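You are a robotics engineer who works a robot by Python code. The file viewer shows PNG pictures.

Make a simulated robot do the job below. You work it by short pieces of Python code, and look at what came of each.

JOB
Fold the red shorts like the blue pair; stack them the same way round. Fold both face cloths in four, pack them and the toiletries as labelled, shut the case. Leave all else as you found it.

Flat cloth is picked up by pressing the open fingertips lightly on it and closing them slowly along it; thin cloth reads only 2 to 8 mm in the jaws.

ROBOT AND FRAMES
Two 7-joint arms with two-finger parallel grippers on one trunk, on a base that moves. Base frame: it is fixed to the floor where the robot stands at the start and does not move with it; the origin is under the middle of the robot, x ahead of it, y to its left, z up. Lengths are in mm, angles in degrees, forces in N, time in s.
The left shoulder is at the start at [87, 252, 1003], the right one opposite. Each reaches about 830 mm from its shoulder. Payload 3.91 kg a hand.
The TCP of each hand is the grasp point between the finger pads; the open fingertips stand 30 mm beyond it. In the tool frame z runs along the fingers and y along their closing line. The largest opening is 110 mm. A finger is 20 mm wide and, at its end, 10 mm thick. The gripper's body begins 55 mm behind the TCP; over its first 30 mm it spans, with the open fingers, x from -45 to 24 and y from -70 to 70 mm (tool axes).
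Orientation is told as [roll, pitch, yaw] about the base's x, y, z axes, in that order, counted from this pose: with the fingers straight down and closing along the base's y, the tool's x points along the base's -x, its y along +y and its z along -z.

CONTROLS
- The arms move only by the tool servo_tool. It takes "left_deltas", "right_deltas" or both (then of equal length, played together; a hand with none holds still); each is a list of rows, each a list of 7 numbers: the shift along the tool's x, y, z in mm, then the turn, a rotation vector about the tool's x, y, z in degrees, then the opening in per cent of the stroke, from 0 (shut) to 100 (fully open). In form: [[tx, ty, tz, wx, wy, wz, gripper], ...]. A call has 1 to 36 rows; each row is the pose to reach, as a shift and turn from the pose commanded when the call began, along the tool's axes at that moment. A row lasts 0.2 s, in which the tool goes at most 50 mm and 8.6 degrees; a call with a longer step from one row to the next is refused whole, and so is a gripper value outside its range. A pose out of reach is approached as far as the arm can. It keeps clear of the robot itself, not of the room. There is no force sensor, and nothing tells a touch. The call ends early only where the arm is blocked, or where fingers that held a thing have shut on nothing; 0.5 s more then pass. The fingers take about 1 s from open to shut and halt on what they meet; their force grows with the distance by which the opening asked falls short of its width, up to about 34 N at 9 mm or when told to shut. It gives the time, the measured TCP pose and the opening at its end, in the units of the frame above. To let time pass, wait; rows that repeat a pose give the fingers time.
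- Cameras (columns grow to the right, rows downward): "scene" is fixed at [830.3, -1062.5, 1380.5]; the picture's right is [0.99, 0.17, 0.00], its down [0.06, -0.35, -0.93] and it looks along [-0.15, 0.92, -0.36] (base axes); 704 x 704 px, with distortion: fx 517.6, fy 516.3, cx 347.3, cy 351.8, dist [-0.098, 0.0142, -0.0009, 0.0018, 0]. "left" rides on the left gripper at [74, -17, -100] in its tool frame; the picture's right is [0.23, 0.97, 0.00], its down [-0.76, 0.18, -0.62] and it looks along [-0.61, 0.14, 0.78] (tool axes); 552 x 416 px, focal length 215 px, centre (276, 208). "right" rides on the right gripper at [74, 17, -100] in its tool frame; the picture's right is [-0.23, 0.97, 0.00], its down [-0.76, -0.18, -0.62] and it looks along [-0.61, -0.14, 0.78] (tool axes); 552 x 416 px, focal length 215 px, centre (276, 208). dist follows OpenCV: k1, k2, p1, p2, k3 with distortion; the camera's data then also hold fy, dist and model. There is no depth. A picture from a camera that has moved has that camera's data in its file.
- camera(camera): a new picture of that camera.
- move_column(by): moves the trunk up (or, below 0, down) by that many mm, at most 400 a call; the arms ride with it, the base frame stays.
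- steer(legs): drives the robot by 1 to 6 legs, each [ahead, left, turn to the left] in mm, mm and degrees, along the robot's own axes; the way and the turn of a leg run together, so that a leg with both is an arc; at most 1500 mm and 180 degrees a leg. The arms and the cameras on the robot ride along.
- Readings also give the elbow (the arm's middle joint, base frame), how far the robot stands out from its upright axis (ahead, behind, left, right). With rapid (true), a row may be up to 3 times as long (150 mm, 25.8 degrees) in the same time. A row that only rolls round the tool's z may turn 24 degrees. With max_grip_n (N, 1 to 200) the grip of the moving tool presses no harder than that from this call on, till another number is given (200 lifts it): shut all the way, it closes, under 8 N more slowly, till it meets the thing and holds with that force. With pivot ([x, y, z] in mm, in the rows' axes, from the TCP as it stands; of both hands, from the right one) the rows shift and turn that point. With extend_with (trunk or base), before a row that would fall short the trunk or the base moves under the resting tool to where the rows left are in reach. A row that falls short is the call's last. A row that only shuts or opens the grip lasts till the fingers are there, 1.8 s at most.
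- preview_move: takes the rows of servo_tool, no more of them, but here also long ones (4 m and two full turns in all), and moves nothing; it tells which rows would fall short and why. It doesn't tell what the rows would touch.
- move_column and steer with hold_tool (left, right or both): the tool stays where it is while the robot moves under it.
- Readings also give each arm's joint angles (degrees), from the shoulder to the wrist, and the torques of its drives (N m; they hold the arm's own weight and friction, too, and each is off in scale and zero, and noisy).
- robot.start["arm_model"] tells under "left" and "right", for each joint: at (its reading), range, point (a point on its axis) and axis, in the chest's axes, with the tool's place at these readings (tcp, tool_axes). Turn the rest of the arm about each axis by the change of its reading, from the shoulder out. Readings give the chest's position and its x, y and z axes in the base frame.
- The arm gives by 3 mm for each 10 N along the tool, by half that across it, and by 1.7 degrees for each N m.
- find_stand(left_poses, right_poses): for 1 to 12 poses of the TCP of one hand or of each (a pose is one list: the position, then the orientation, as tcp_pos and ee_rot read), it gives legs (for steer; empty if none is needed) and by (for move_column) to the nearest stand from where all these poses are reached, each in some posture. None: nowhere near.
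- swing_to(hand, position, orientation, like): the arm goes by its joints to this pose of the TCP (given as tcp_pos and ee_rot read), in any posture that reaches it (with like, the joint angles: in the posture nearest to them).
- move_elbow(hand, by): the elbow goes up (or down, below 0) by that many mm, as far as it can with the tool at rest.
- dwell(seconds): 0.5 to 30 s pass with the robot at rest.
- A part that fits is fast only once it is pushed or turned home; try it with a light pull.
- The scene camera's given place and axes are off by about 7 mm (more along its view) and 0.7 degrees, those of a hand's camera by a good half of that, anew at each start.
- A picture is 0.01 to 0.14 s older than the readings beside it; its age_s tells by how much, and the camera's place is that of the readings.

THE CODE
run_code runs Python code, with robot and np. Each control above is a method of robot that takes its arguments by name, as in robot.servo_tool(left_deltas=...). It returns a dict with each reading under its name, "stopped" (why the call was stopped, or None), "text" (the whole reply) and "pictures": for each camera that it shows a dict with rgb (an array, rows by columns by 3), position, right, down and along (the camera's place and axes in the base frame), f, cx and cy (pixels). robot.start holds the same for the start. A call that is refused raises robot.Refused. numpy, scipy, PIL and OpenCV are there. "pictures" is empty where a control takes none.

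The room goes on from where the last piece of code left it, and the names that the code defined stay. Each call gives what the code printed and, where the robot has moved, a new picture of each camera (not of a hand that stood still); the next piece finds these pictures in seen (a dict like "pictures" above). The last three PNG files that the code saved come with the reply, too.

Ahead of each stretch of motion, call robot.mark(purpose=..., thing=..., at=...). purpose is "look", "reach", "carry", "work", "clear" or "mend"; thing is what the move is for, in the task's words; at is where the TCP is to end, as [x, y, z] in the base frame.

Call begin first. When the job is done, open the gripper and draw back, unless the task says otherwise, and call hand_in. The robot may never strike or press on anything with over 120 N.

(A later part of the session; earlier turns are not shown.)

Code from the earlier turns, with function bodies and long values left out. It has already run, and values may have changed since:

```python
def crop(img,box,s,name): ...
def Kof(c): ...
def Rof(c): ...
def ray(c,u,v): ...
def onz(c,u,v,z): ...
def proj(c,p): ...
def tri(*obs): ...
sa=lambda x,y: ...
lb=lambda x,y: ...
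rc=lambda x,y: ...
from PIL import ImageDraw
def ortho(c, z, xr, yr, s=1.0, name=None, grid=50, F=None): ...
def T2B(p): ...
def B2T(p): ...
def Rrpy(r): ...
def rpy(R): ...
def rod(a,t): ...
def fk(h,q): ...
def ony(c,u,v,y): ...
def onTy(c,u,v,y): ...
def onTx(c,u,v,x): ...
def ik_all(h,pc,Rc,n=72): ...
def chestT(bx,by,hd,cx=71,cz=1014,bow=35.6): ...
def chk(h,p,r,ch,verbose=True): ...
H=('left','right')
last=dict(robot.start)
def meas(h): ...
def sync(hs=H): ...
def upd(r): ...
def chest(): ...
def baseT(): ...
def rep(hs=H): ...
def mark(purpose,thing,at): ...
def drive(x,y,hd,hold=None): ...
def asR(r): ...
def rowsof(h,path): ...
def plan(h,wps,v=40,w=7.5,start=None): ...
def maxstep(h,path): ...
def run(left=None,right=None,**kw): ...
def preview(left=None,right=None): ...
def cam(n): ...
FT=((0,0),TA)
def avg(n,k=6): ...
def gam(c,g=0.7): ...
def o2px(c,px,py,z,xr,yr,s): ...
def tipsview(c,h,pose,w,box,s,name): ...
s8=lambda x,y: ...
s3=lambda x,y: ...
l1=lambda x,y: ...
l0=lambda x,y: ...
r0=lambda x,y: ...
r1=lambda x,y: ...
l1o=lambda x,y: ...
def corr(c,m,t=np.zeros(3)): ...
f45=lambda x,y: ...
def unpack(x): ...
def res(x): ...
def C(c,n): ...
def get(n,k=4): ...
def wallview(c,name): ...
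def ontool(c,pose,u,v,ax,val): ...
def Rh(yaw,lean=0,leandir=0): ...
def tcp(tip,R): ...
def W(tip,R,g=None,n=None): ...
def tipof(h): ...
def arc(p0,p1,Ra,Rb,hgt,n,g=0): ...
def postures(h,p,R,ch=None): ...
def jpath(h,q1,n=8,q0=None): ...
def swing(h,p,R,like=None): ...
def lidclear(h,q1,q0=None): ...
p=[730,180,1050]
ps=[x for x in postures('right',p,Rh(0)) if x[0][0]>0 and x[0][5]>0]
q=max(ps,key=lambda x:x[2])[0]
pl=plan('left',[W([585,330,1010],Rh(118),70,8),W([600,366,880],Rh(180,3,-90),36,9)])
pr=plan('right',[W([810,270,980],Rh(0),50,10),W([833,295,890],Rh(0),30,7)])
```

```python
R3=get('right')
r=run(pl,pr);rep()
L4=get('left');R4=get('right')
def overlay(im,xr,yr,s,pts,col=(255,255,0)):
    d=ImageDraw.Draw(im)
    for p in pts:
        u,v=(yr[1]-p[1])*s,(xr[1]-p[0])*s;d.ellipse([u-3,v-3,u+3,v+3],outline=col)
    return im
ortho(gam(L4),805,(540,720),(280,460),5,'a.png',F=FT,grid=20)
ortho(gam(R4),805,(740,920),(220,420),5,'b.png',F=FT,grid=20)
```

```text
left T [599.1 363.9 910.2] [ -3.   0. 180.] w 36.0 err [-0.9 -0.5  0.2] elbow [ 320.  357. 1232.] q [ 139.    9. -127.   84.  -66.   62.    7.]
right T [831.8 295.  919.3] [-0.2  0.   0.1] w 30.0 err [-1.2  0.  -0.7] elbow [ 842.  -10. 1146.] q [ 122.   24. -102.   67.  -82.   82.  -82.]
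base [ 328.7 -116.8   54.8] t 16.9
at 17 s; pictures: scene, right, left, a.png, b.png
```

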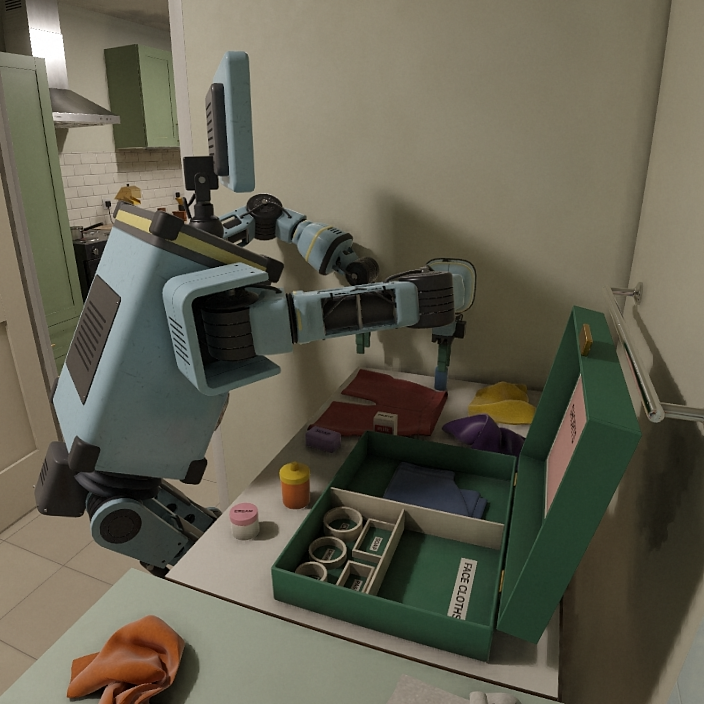

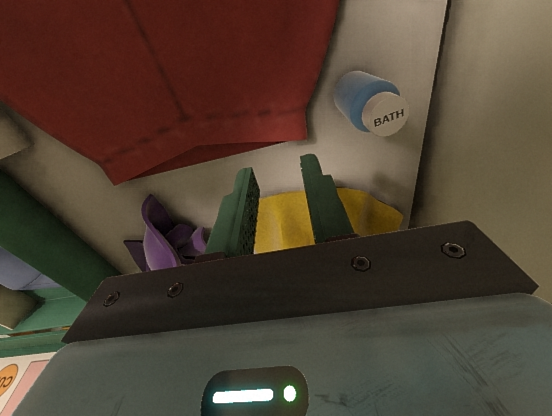

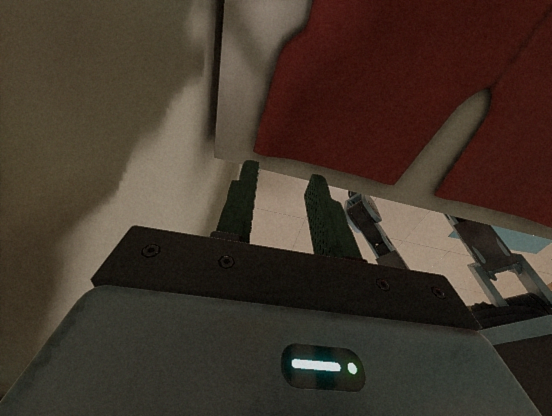

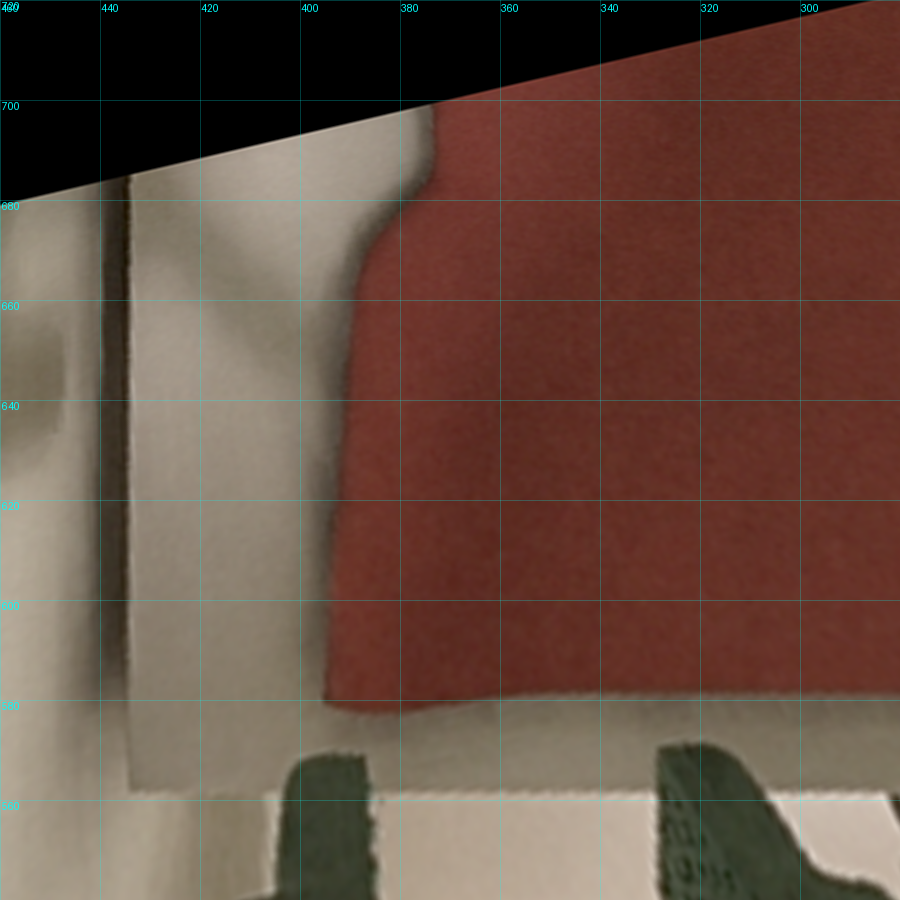

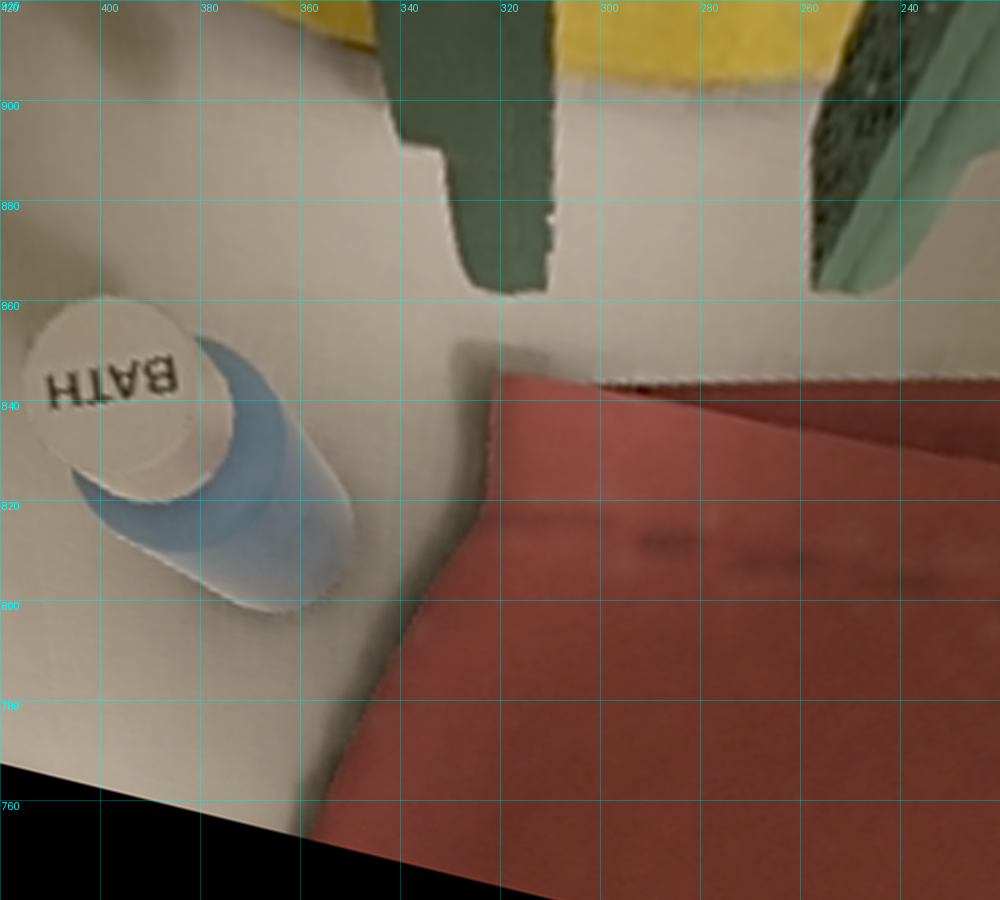

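```python
RL=Rh(180,2,-90);RR=Rh(0)
tq0={h:np.array(last[h+'_joint torques']) for h in H}
mark('reach','red shorts',[831,308,829])
pl=plan('left',[W([600,381,825],RL,36,3),W([600,381,800],RL,36,3)])
pr=plan('right',[W([832,308,825],RR,30,3),W([832,308,800],RR,30,3)])
r=run(pl,pr);rep()
for h in H: print(h,tipof(h),tq0[h],last[h+'_joint torques'])
crop(gam(get('scene'))['rgb'],(320,320,480,420),8,'a.png')
```

```text
left T [599.5 379.6 831.9] [ -2.2   0.1 179.9] w 36.0 err [-0.5 -0.4  1.9] elbow [ 330.  367. 1171.] q [ 128.    9. -127.   77.  -72.   59.    6.]
right T [831.3 308.2 832.9] [-0.2 -0.1  0.1] w 30.4 err [-0.7  0.2  2.9] elbow [ 825.   11. 1100.] q [ 114.   19. -105.   59.  -85.   75.  -86.]
base [ 328.7 -116.8   54.8] t 18.4
left [599.5 380.7 801.9] [17.4  4.7  8.3 -3.6 -0.3 -0.1 -0.1] [15.69, 2.31, 7.28, -2.48, -0.16, -0.16, -0.08]
right [831.3 308.1 802.9] [21.6  0.7  7.3 -0.6 -0.   0.   0. ] [17.15, -0.25, 5.06, -0.59, 0.05, -0.11, -0.02]
at 18 s; pictures: scene, right, left, a.png
```

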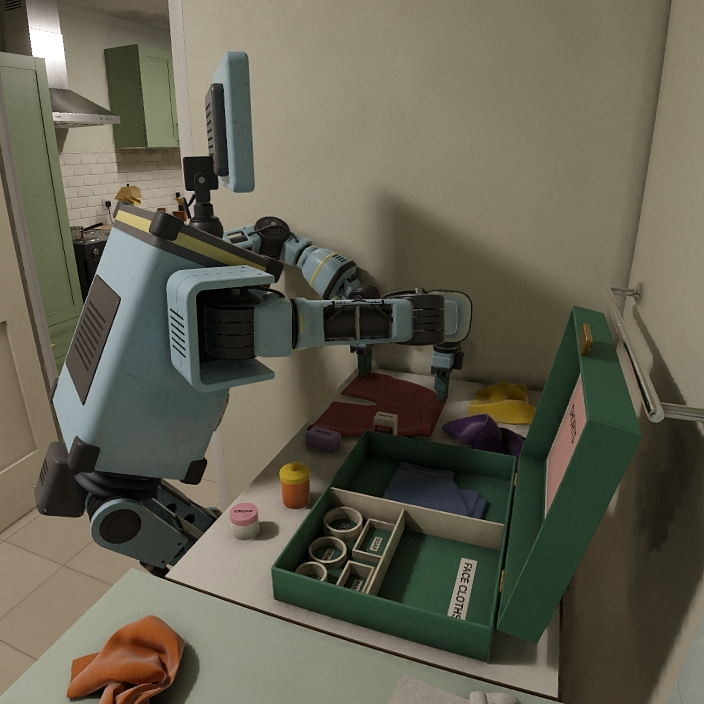

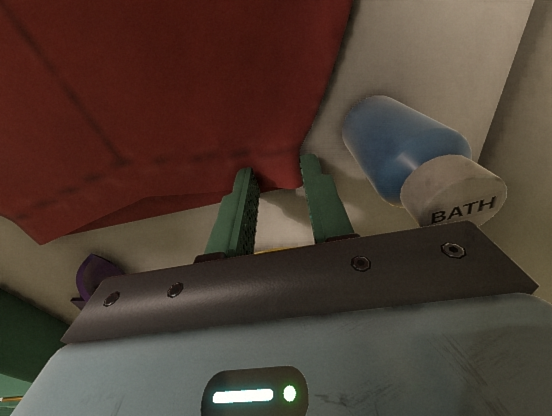

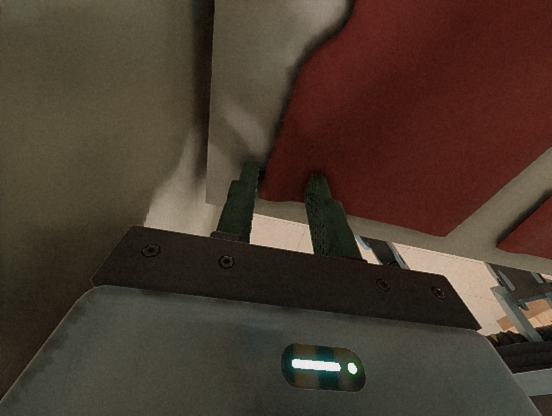

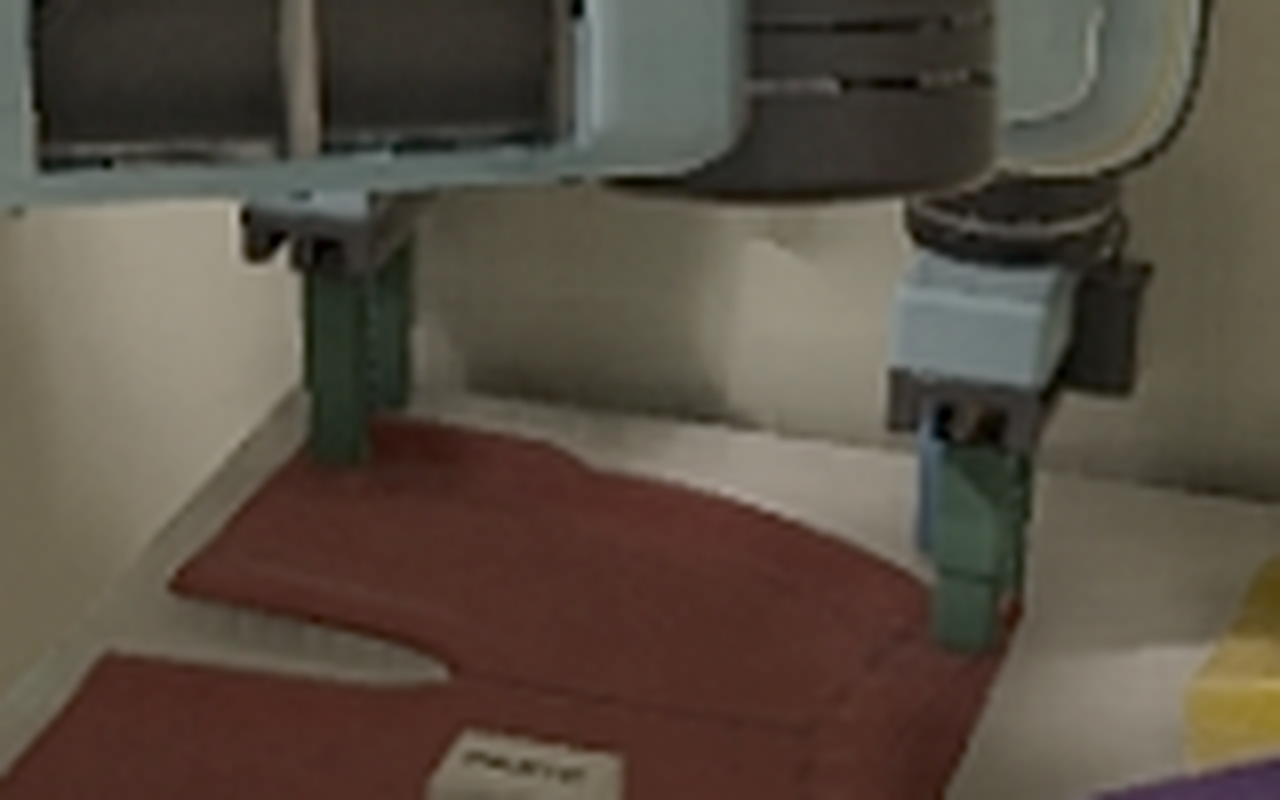

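```python
mark('work','red shorts',[831,308,830])
pl=plan('left',[W([600,381,800.5],RL,0,8),W([600,381,800.5],RL,0,2)])
pr=plan('right',[W([832,308,801.5],RR,0,8),W([832,308,801.5],RR,0,2)])
r=run(pl,pr);rep()
def zoomhand(n,name,box=(170,90,400,260),s=5,g=0.55): crop(gam(avg(n,4),g)['rgb'],box,s,name)
zoomhand('left','a.png');zoomhand('right','b.png')
```

```text
left T [599.3 379.4 832.3] [ -2.1   0.1 180. ] w 2.4 err [-0.7 -0.5  1.8] elbow [ 330.  367. 1172.] q [ 128.    9. -127.   78.  -72.   59.    6.]
right T [830.3 308.5 833.2] [-0.   0.3 -0. ] w 4.4 err [-1.7  0.5  1.7] elbow [ 825.   11. 1100.] q [ 114.   19. -104.   59.  -84.   75.  -86.]
base [ 328.7 -116.8   54.8] t 27.0
at 27 s; pictures: scene, right, left, a.png, b.png
```

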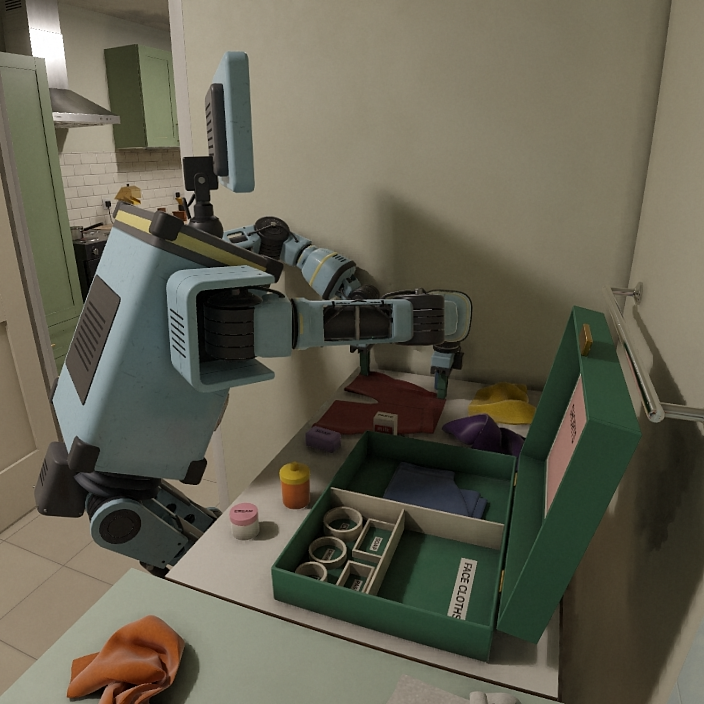

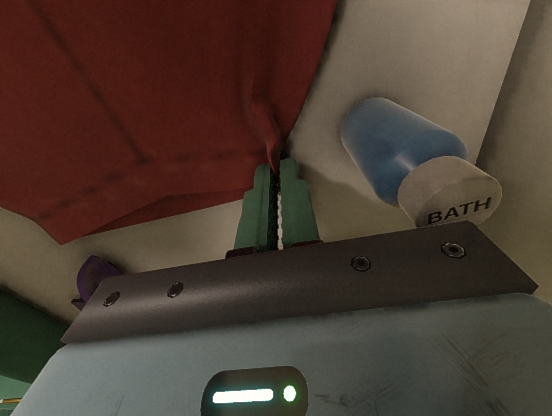

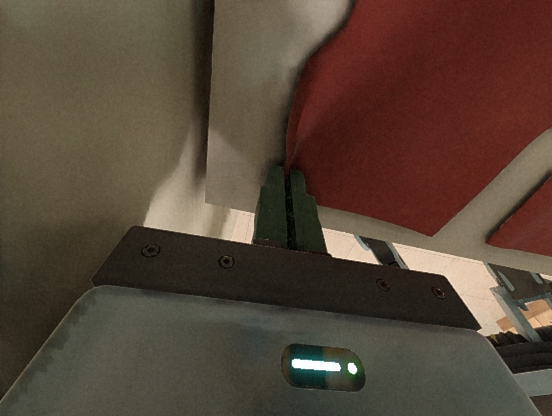

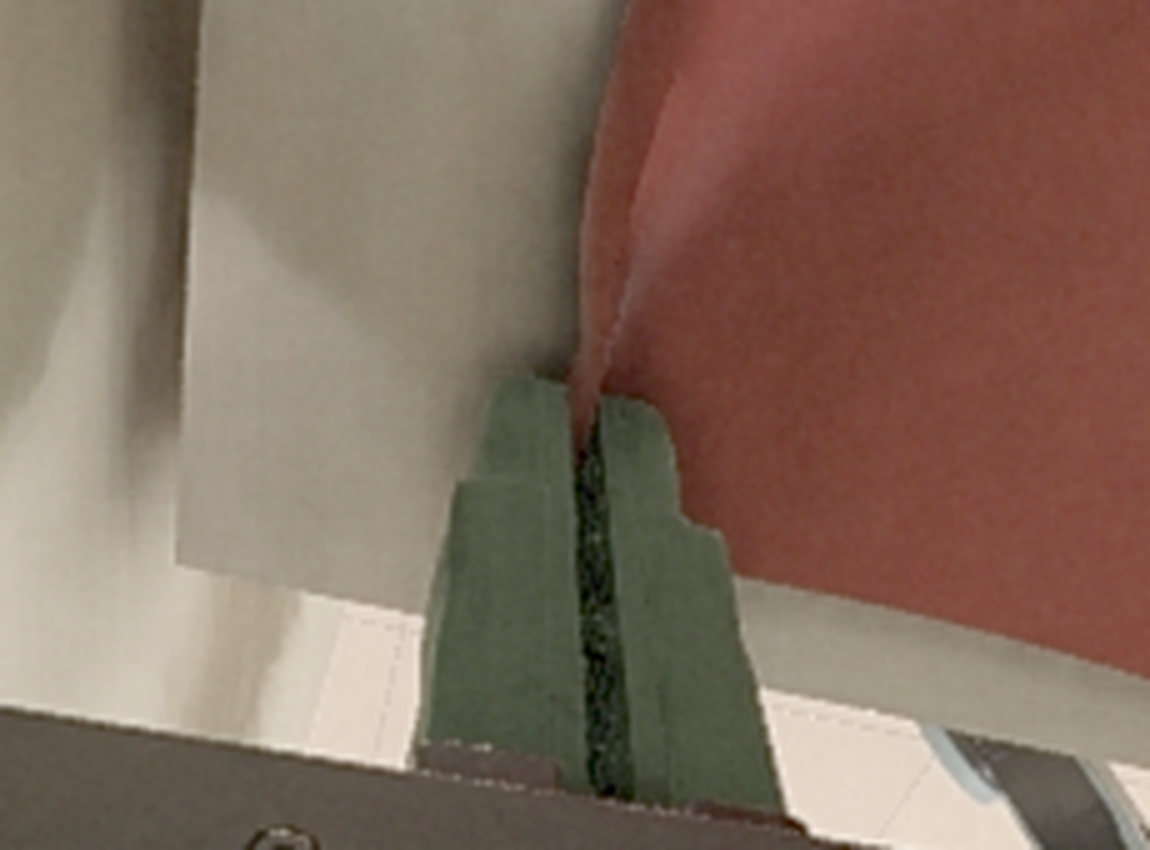

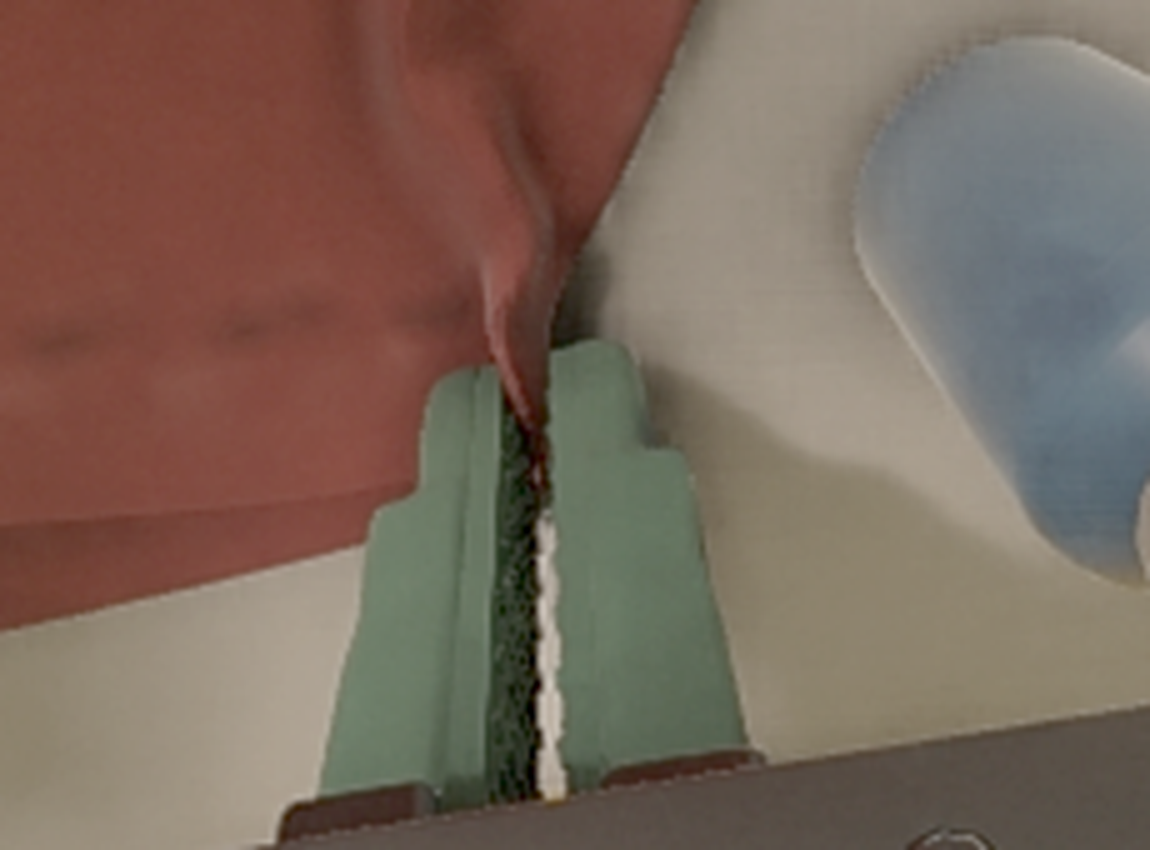

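```python
RLe=Rh(180,8,-90);RRe=Rh(0,28,-90)
AL=arc([600,381,802],[600,56,815],RL,RLe,150,16)
AR=arc([832,308,803],[832,126,815],RR,RRe,85,16)
preview(AL,AR)
mark('work','red shorts',[832,120,840])
r=run(AL[:10],AR[:10]);rep()
S=C(cam('scene'),'scene');Lc=C(r['pictures']['left'],'left') if 'left' in r['pictures'] else get('left',1);Rc=get('right',1)
crop(gam(S)['rgb'],(290,300,490,460),6,'a.png')
ortho(gam(S),805,(540,900),(0,440),2.5,'b.png',F=FT)
ortho(gam(Rc),805,(540,900),(0,440),2.5,'c.png',F=FT)
```

```text
{'left': array([32.3,  0.6]), 'right': array([19.3,  2.7])} 16 every row is in reach
left T [599.2 151.8 979.7] [  -6.1    0.  -179.9] w 2.4 err [-0.8 -1.3  0.3] elbow [ 365.  279. 1305.] q [ 152.   -4. -113.  104.  -63.   64.   40.]
right T [830.8 172.2 917.4] [19.3  0.4  0.2] w 4.4 err [-1.2 -0.  -0.7] elbow [ 907. -186. 1143.] q [ 124.   56. -103.  111.  -97.   63.  -68.]
base [ 328.7 -116.8   54.8] t 29.5
at 30 s; pictures: scene, right, left, a.png, b.png, c.png
```

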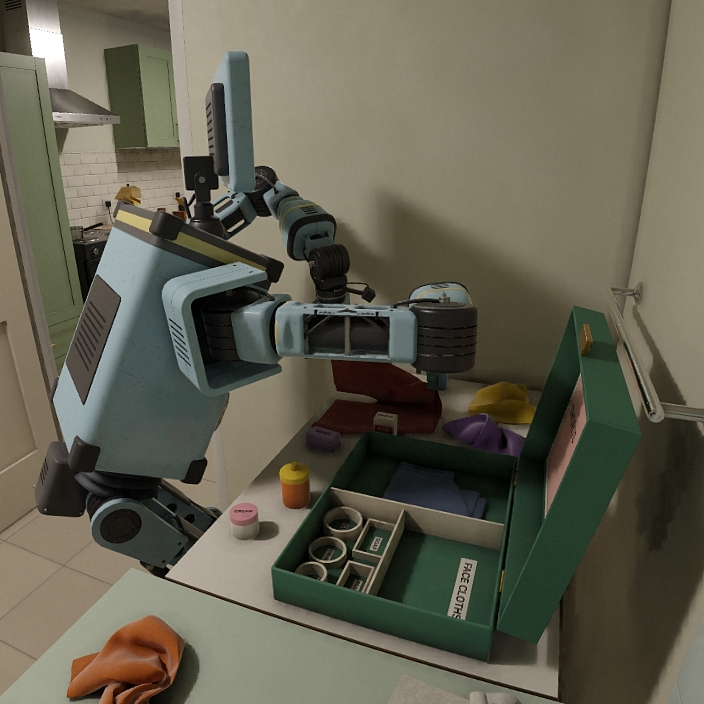

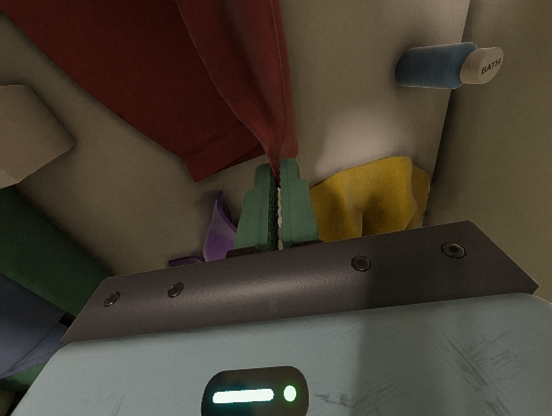

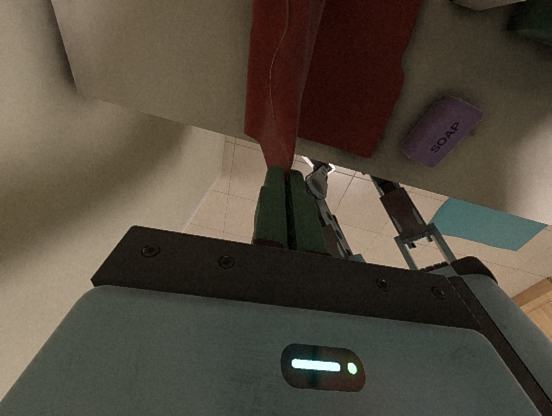

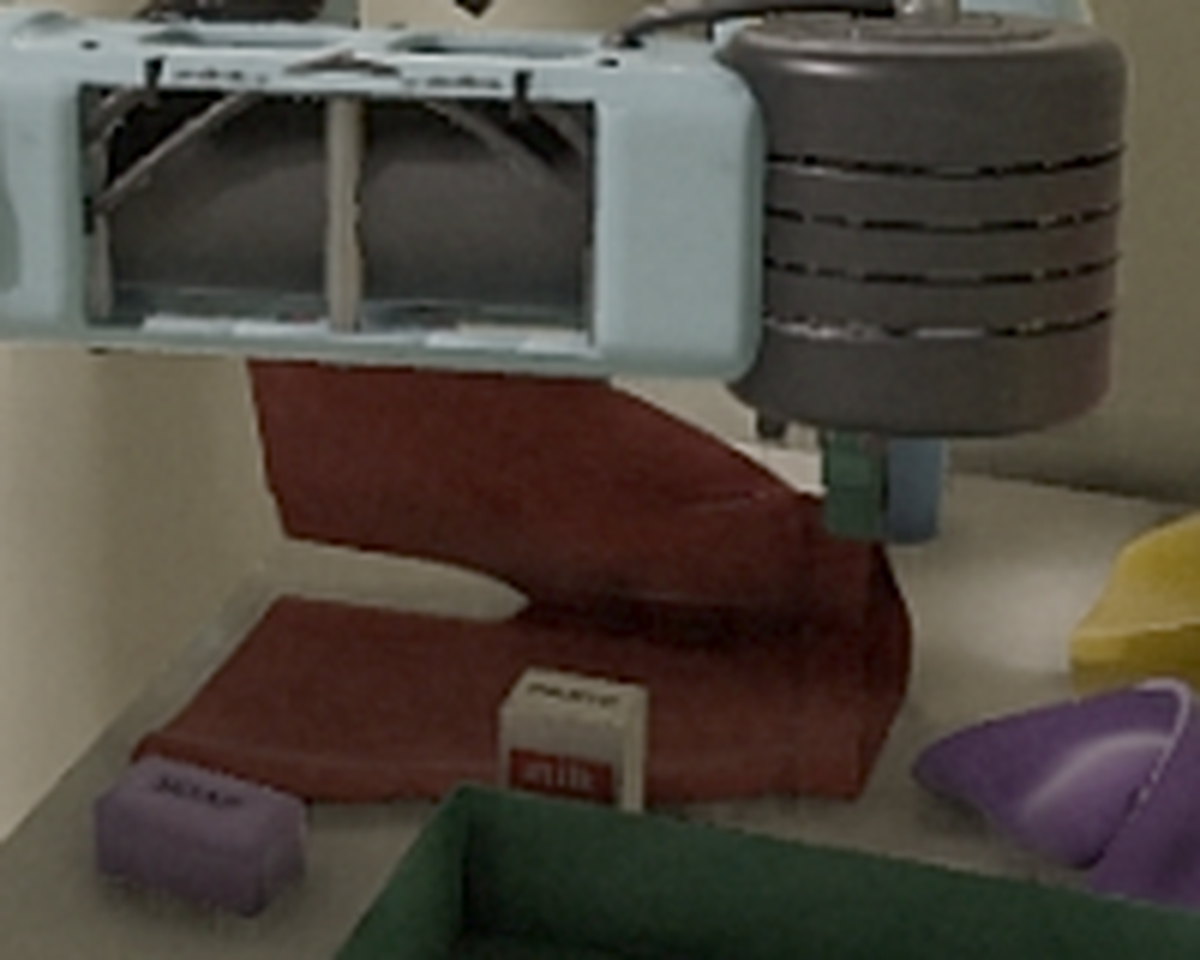

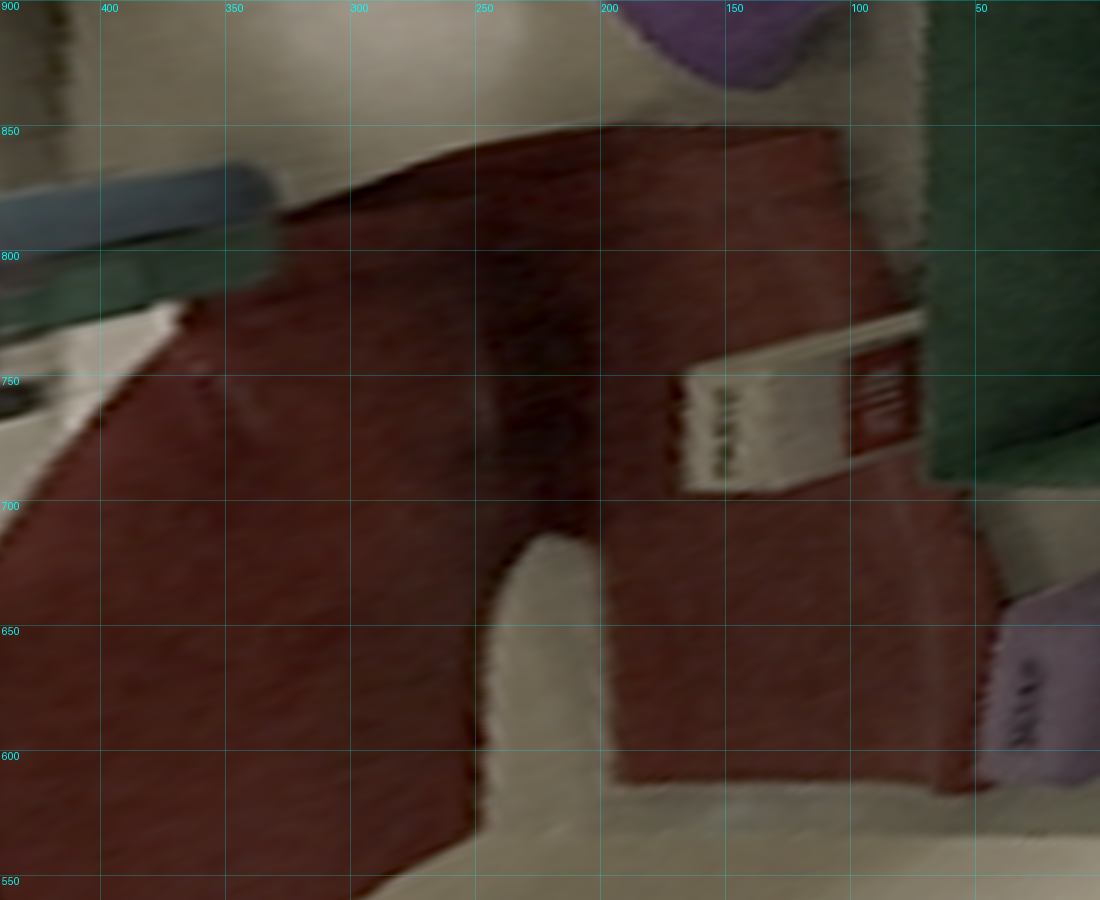

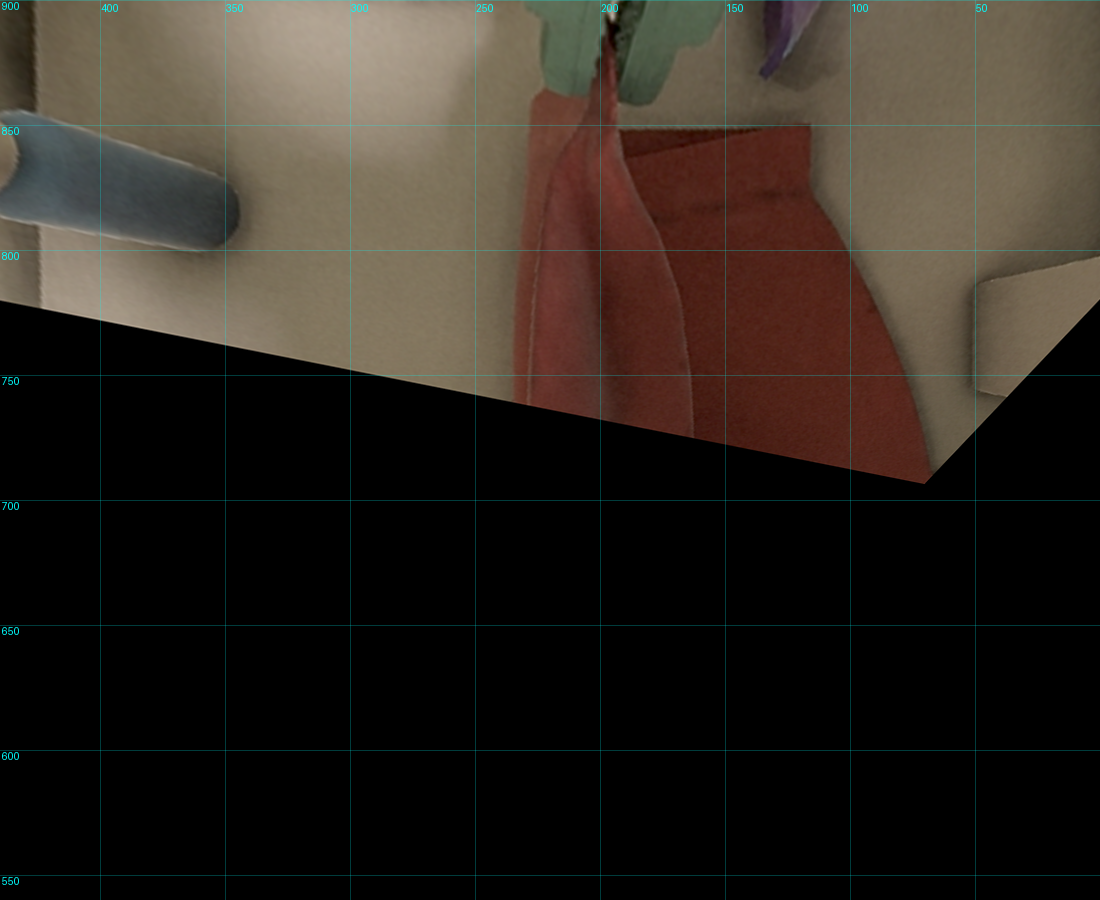

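```python
print(B2T(onz(Lc,370,157,805)))
AL2=arc([600,381,802],[602,55,818],RL,RLe,150,16)
AR2=arc([832,308,803],[836,129,818],RR,RRe,85,16)
r=run(AL2[10:],AR2[10:]);rep()
Lc=C(r['pictures']['left'],'left') if 'left' in r['pictures'] else get('left',1);Rc=get('right',1)
ortho(gam(Lc,.55),808,(540,720),(0,240),4,'a.png',F=FT,grid=20)
ortho(gam(Rc,.55),808,(720,900),(20,260),4,'b.png',F=FT,grid=20)
```

```text
[582.5  44.3 805. ]
left T [601.9  51.3 847.3] [ -7.8   0.  180. ] w 2.4 err [-0.1  0.5 -0.4] elbow [ 433.  274. 1103.] q [ 114.  -14. -104.  101.  -99.   85.   62.]
right T [834.5 115.  843.5] [27.7  0.3  0.1] w 4.4 err [-1.5  0.1 -1. ] elbow [ 904. -259. 1107.] q [ 113.   68. -106.  121. -114.   47.  -65.]
base [ 328.8 -116.8   54.8] t 32.5
at 33 s; pictures: scene, right, left, a.png, b.png
```

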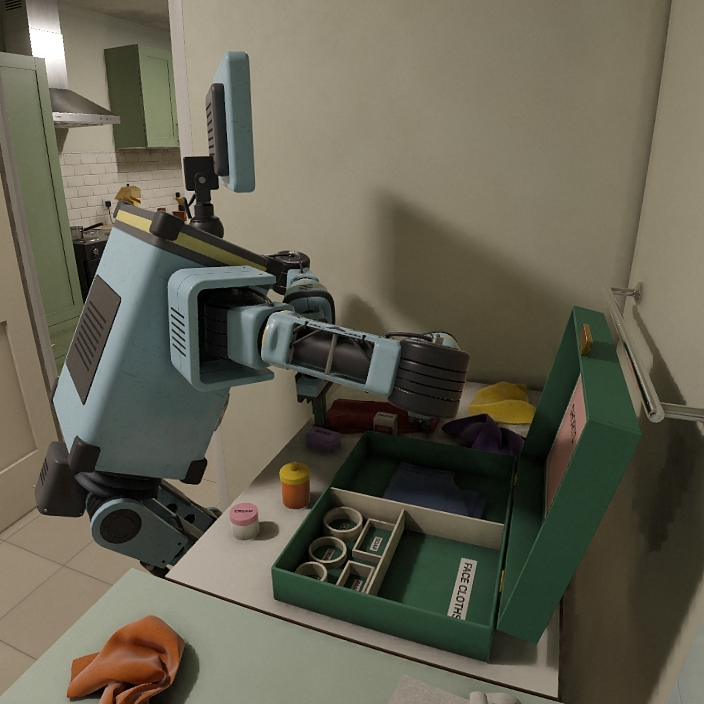

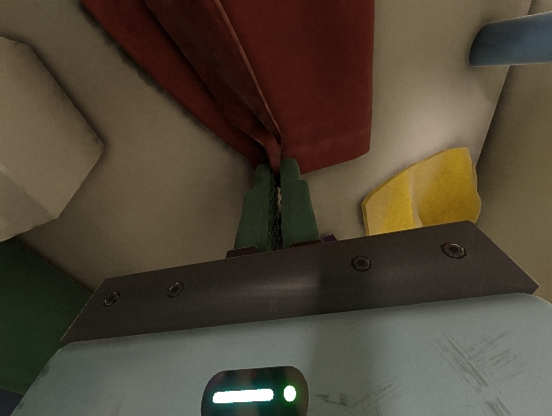

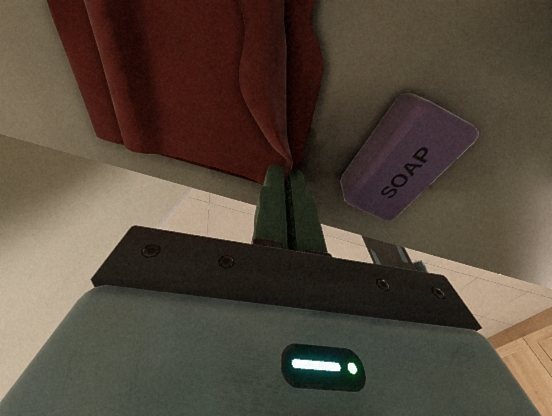

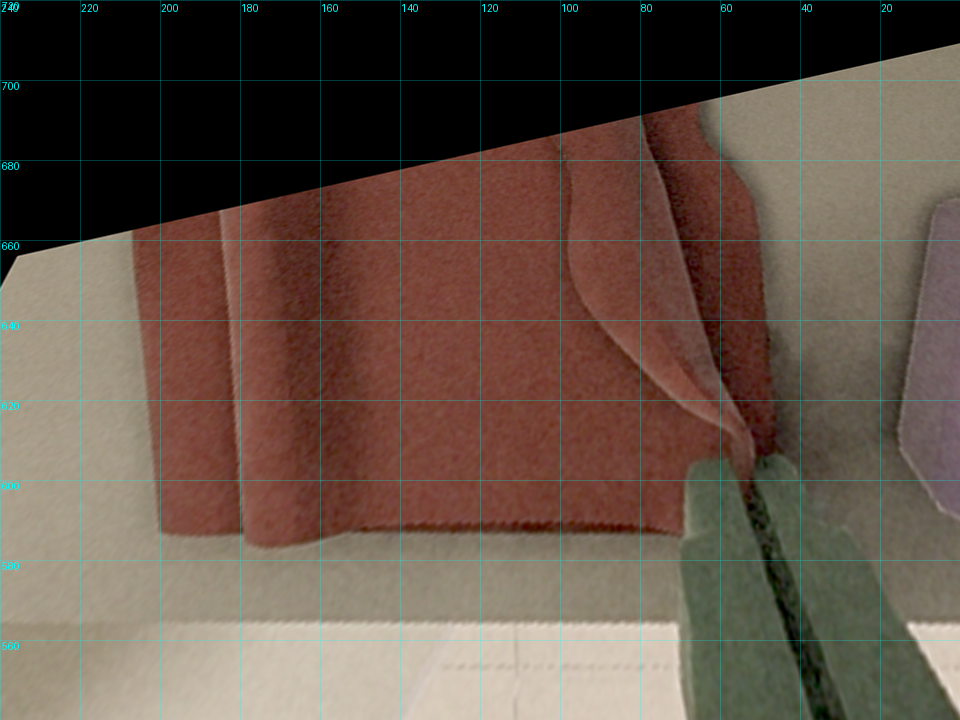

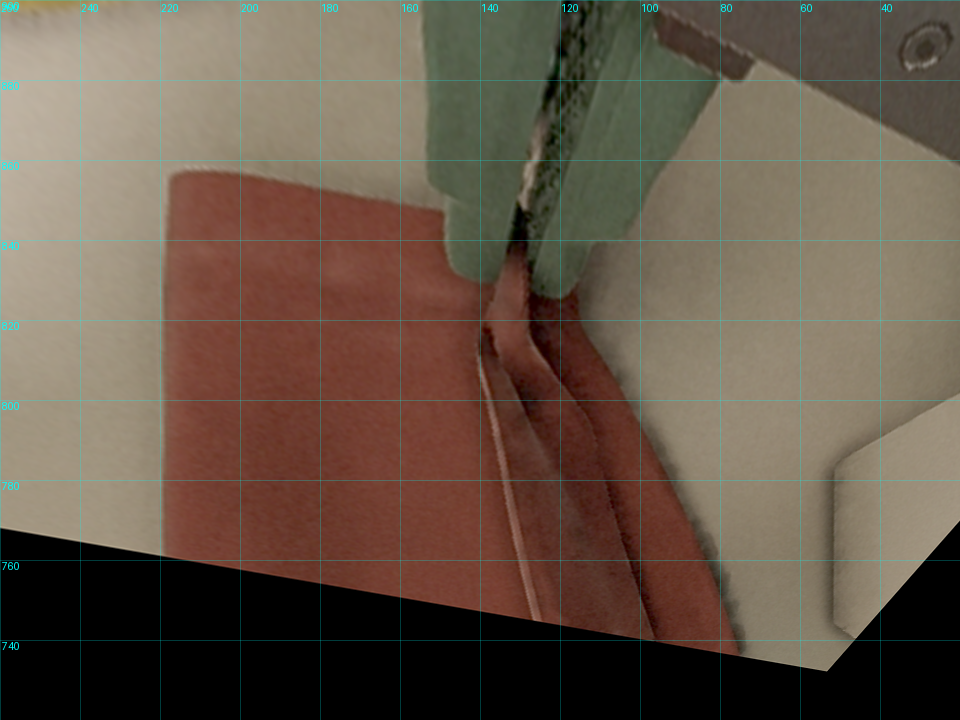

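```python
mark('work','red shorts',[836,120,843])
pl=plan('left',[W([601,71,816],RLe,0,3),W([601,70,816],RLe,26,3)])
pr=plan('right',[W([836,133,816],RRe,0,3),W([836,131,816],RRe,24,3)])
r=run(pl,pr)
mark('clear','red shorts',[836,170,930])
pl=plan('left',[W([601,66,870],RLe,26,3),W([590,160,970],Rh(180),30,5),W([570,260,1000],Rh(180),30,7)])
pr=plan('right',[W([836,110,865],RRe,24,3),W([838,135,905],Rh(-40,10,-90),34,6),W([838,168,900],Rh(-90),44,7)])
r=run(pl,pr);rep()
Rc=get('right',2);S=get('scene',2)
ortho(gam(Rc,.55),812,(540,900),(0,280),3.2,'a.png',F=FT,grid=20)
crop(gam(S)['rgb'],(290,360,490,470),6,'b.png')
```

```text
left T [ 569.2  259.7 1030. ] [  0.    0.2 179.9] w 29.2 err [-0.8 -0.3  0. ] elbow [ 291.  385. 1176.] q [125.  17. -83. 101. -81.  97.  30.]
right T [837.2 168.5 928.8] [ -0.3  -0.3 -90.1] w 42.4 err [-0.8  0.5 -1.2] elbow [ 898. -131. 1158.] q [ 126.   46. -103.   99.  -85.   83.   17.]
base [ 328.8 -116.8   54.8] t 42.8
at 43 s; pictures: scene, right, left, a.png, b.png
```

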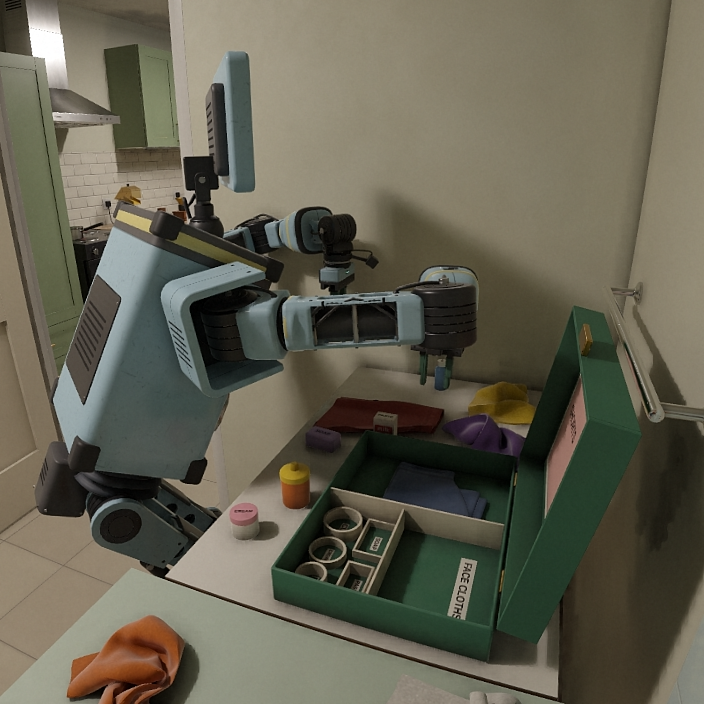

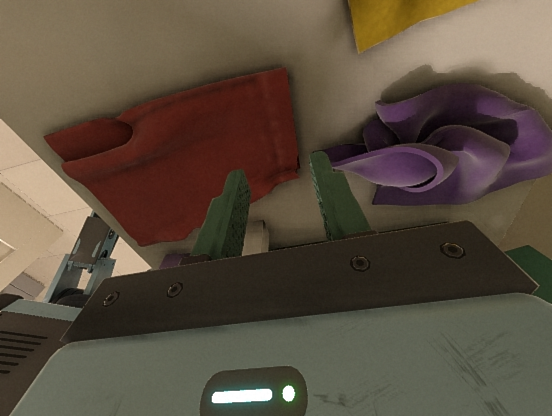

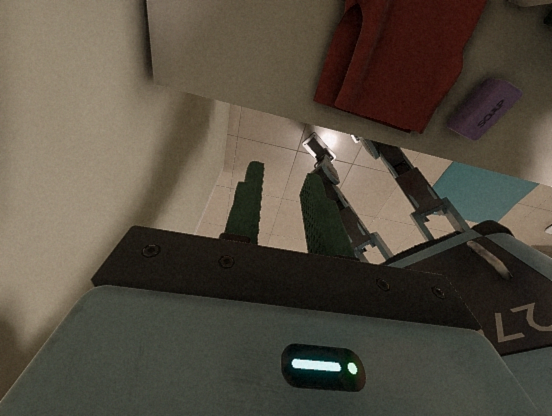

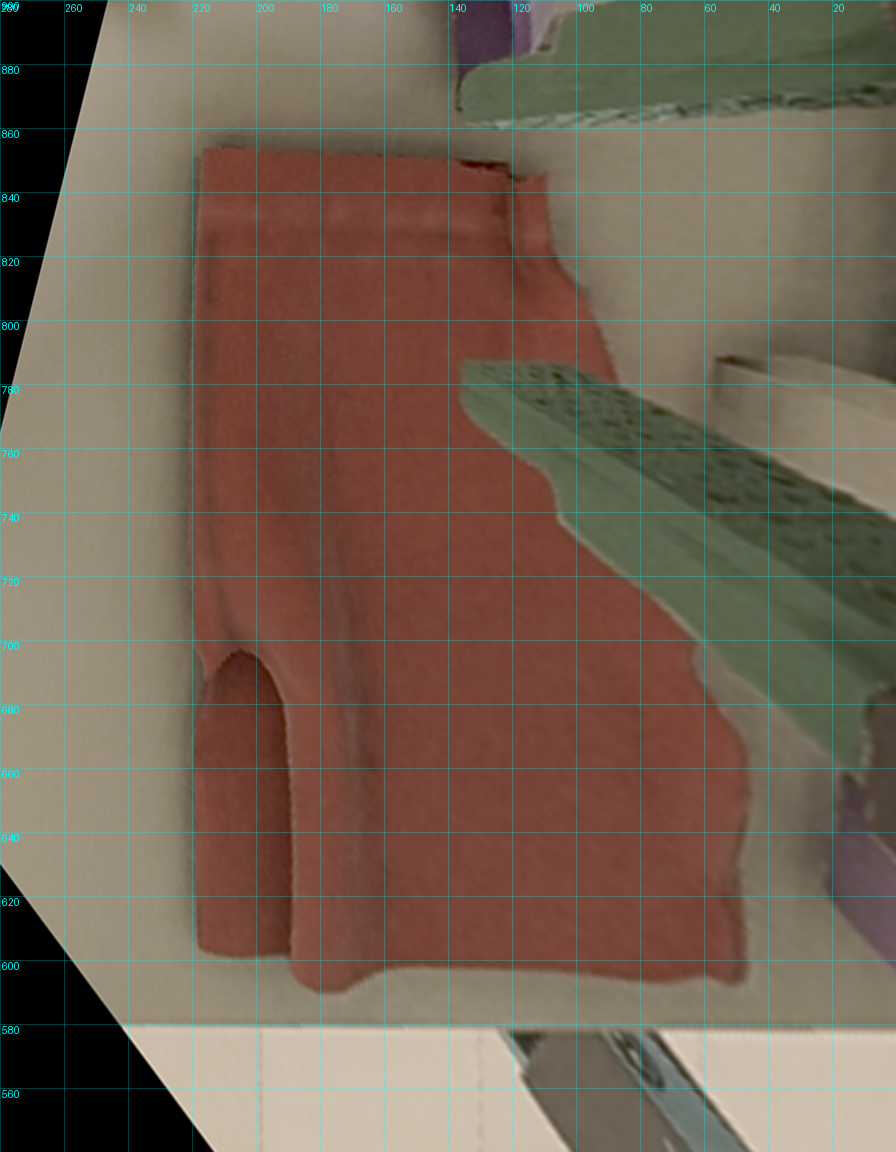

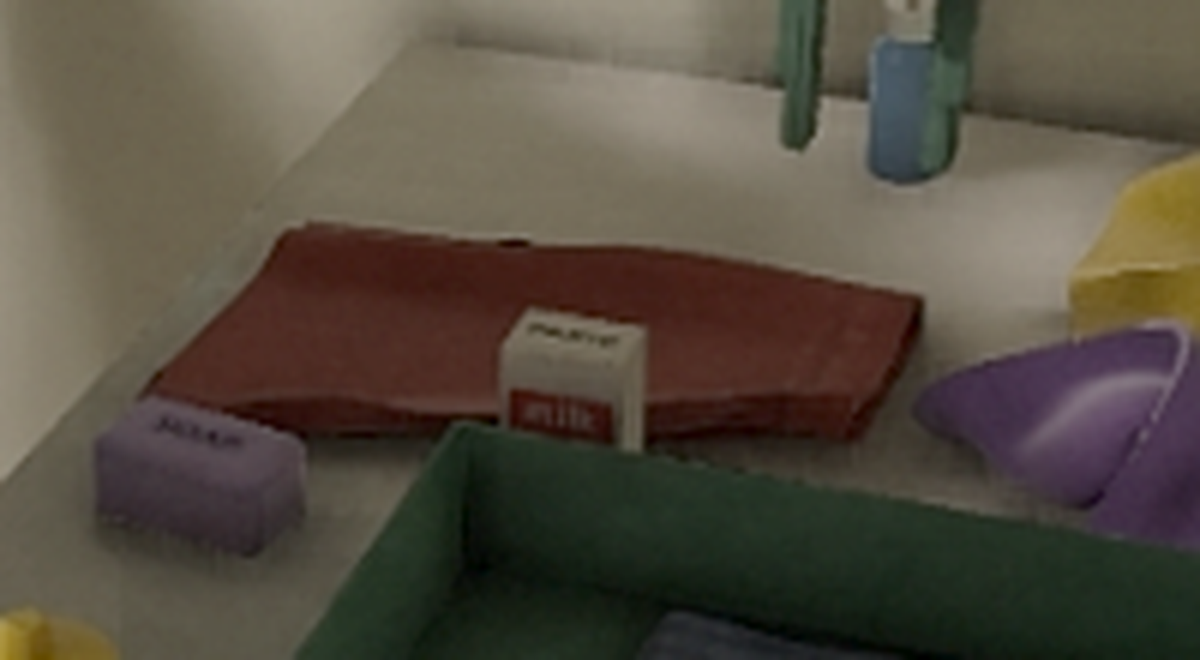

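```python
RW=Rh(-90,4,0)
mark('reach','red shorts',[835,158,831])
pr=plan('right',[W([834,158,825],RW,44,3),W([834,158,801],RW,44,3)])
r=run(None,pr);rep(['right']);print(tipof('right'))
pr=plan('right',[W([834,158,801],RW,0,10),W([834,158,801],RW,0,2)])
r=run(None,pr);rep(['right'])
crop(gam(r['pictures']['right'],.55)['rgb'],(150,60,400,260),5,'a.png')
crop(gam(r['pictures']['scene'],.55)['rgb'],(380,370,490,460),10,'b.png')
```

```text
right T [835.6 158.2 832.3] [ -4.2   0.  -89.9] w 42.4 err [-0.5  0.2  1.4] elbow [ 899. -132. 1113.] q [ 116.   47. -106.   96.  -89.   72.   14.]
base [ 328.8 -116.8   54.8] t 44.3
[833.4 158.2 802.4]
right T [835.  158.7 833.5] [ -4.4   0.1 -90.1] w 7.6 err [-1.1  0.7  2.6] elbow [ 899. -133. 1112.] q [ 116.   47. -106.   96.  -89.   72.   14.]
base [ 328.7 -116.8   54.8] t 52.7
Traceback (most recent call last):
  File "code25", line 8, in <module>
    crop(gam(r['pictures']['right'],.55)['rgb'],(150,60,400,260),5,'a.png')
             ~~~~~~~~~~~~~^^^^^^^^^
KeyError: 'right'
at 53 s; pictures: scene, right
```

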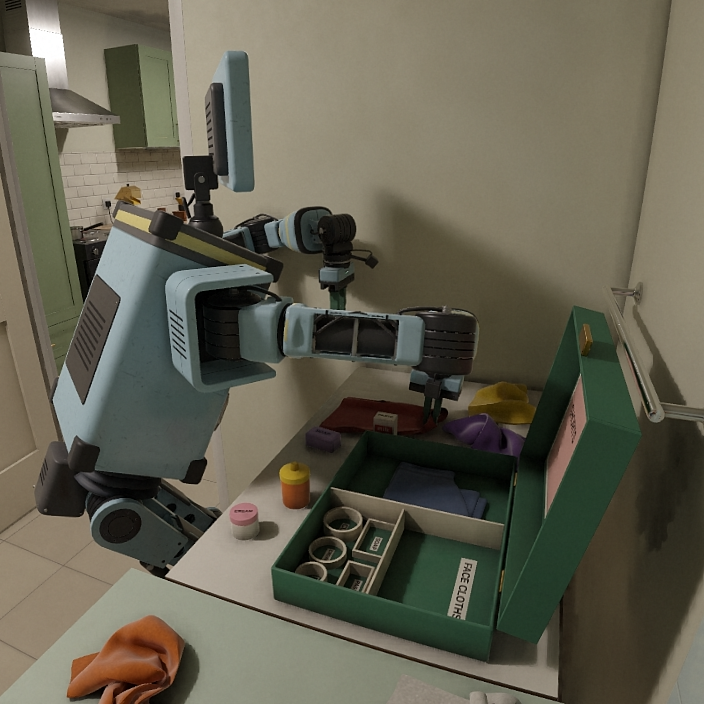

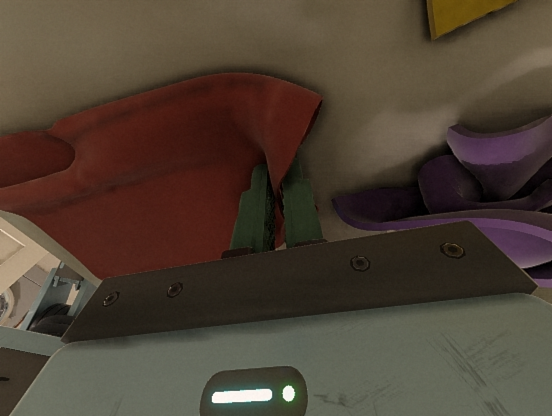

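```python
mark('carry','red shorts',[800,170,1150])
pr=plan('right',[W([828,165,850],Rh(-90),0,3),W([800,185,1000],Rh(-75),0,6),W([810,170,1130],Rh(-40),0,6)])
more=plan('right',[W([850,60,1170],Rh(-10),0,4),W([875,-60,1165],Rh(0),0,3),W([875,-60,1060],Rh(0),0,2),W([875,-215,960],Rh(0),0,3),W([875,-150,930],Rh(0,10,90),0,2),W([875,-70,835],Rh(0,20,90),0,3)],start=pr[-1])
preview(None,pr+more)
r=run(None,pr);rep(['right'])
S=get('scene',1);crop(gam(S)['rgb'],(300,230,560,480),4.5,'a.png')
```

```text
{'right': array([82.2,  7.5])} 32 right hand would fall short: row 21, 22 (row 21: joint 1, 6 at its end (1 is at the shoulder); short by 13.0 mm and 1.0 degrees; another posture of the arm reaches the last pose; with extend_with the robot looks for a place from which the rows are in reach)
right T [ 810.1  170.5 1159.2] [ -0.3   0.2 -40. ] w 6.4 err [ 0.1  0.5 -0.8] elbow [ 872. -115. 1247.] q [143.  40. -89.  89. -69. 107. -32.]
base [ 328.7 -116.8   54.8] t 56.2
at 56 s; pictures: scene, right, a.png
```

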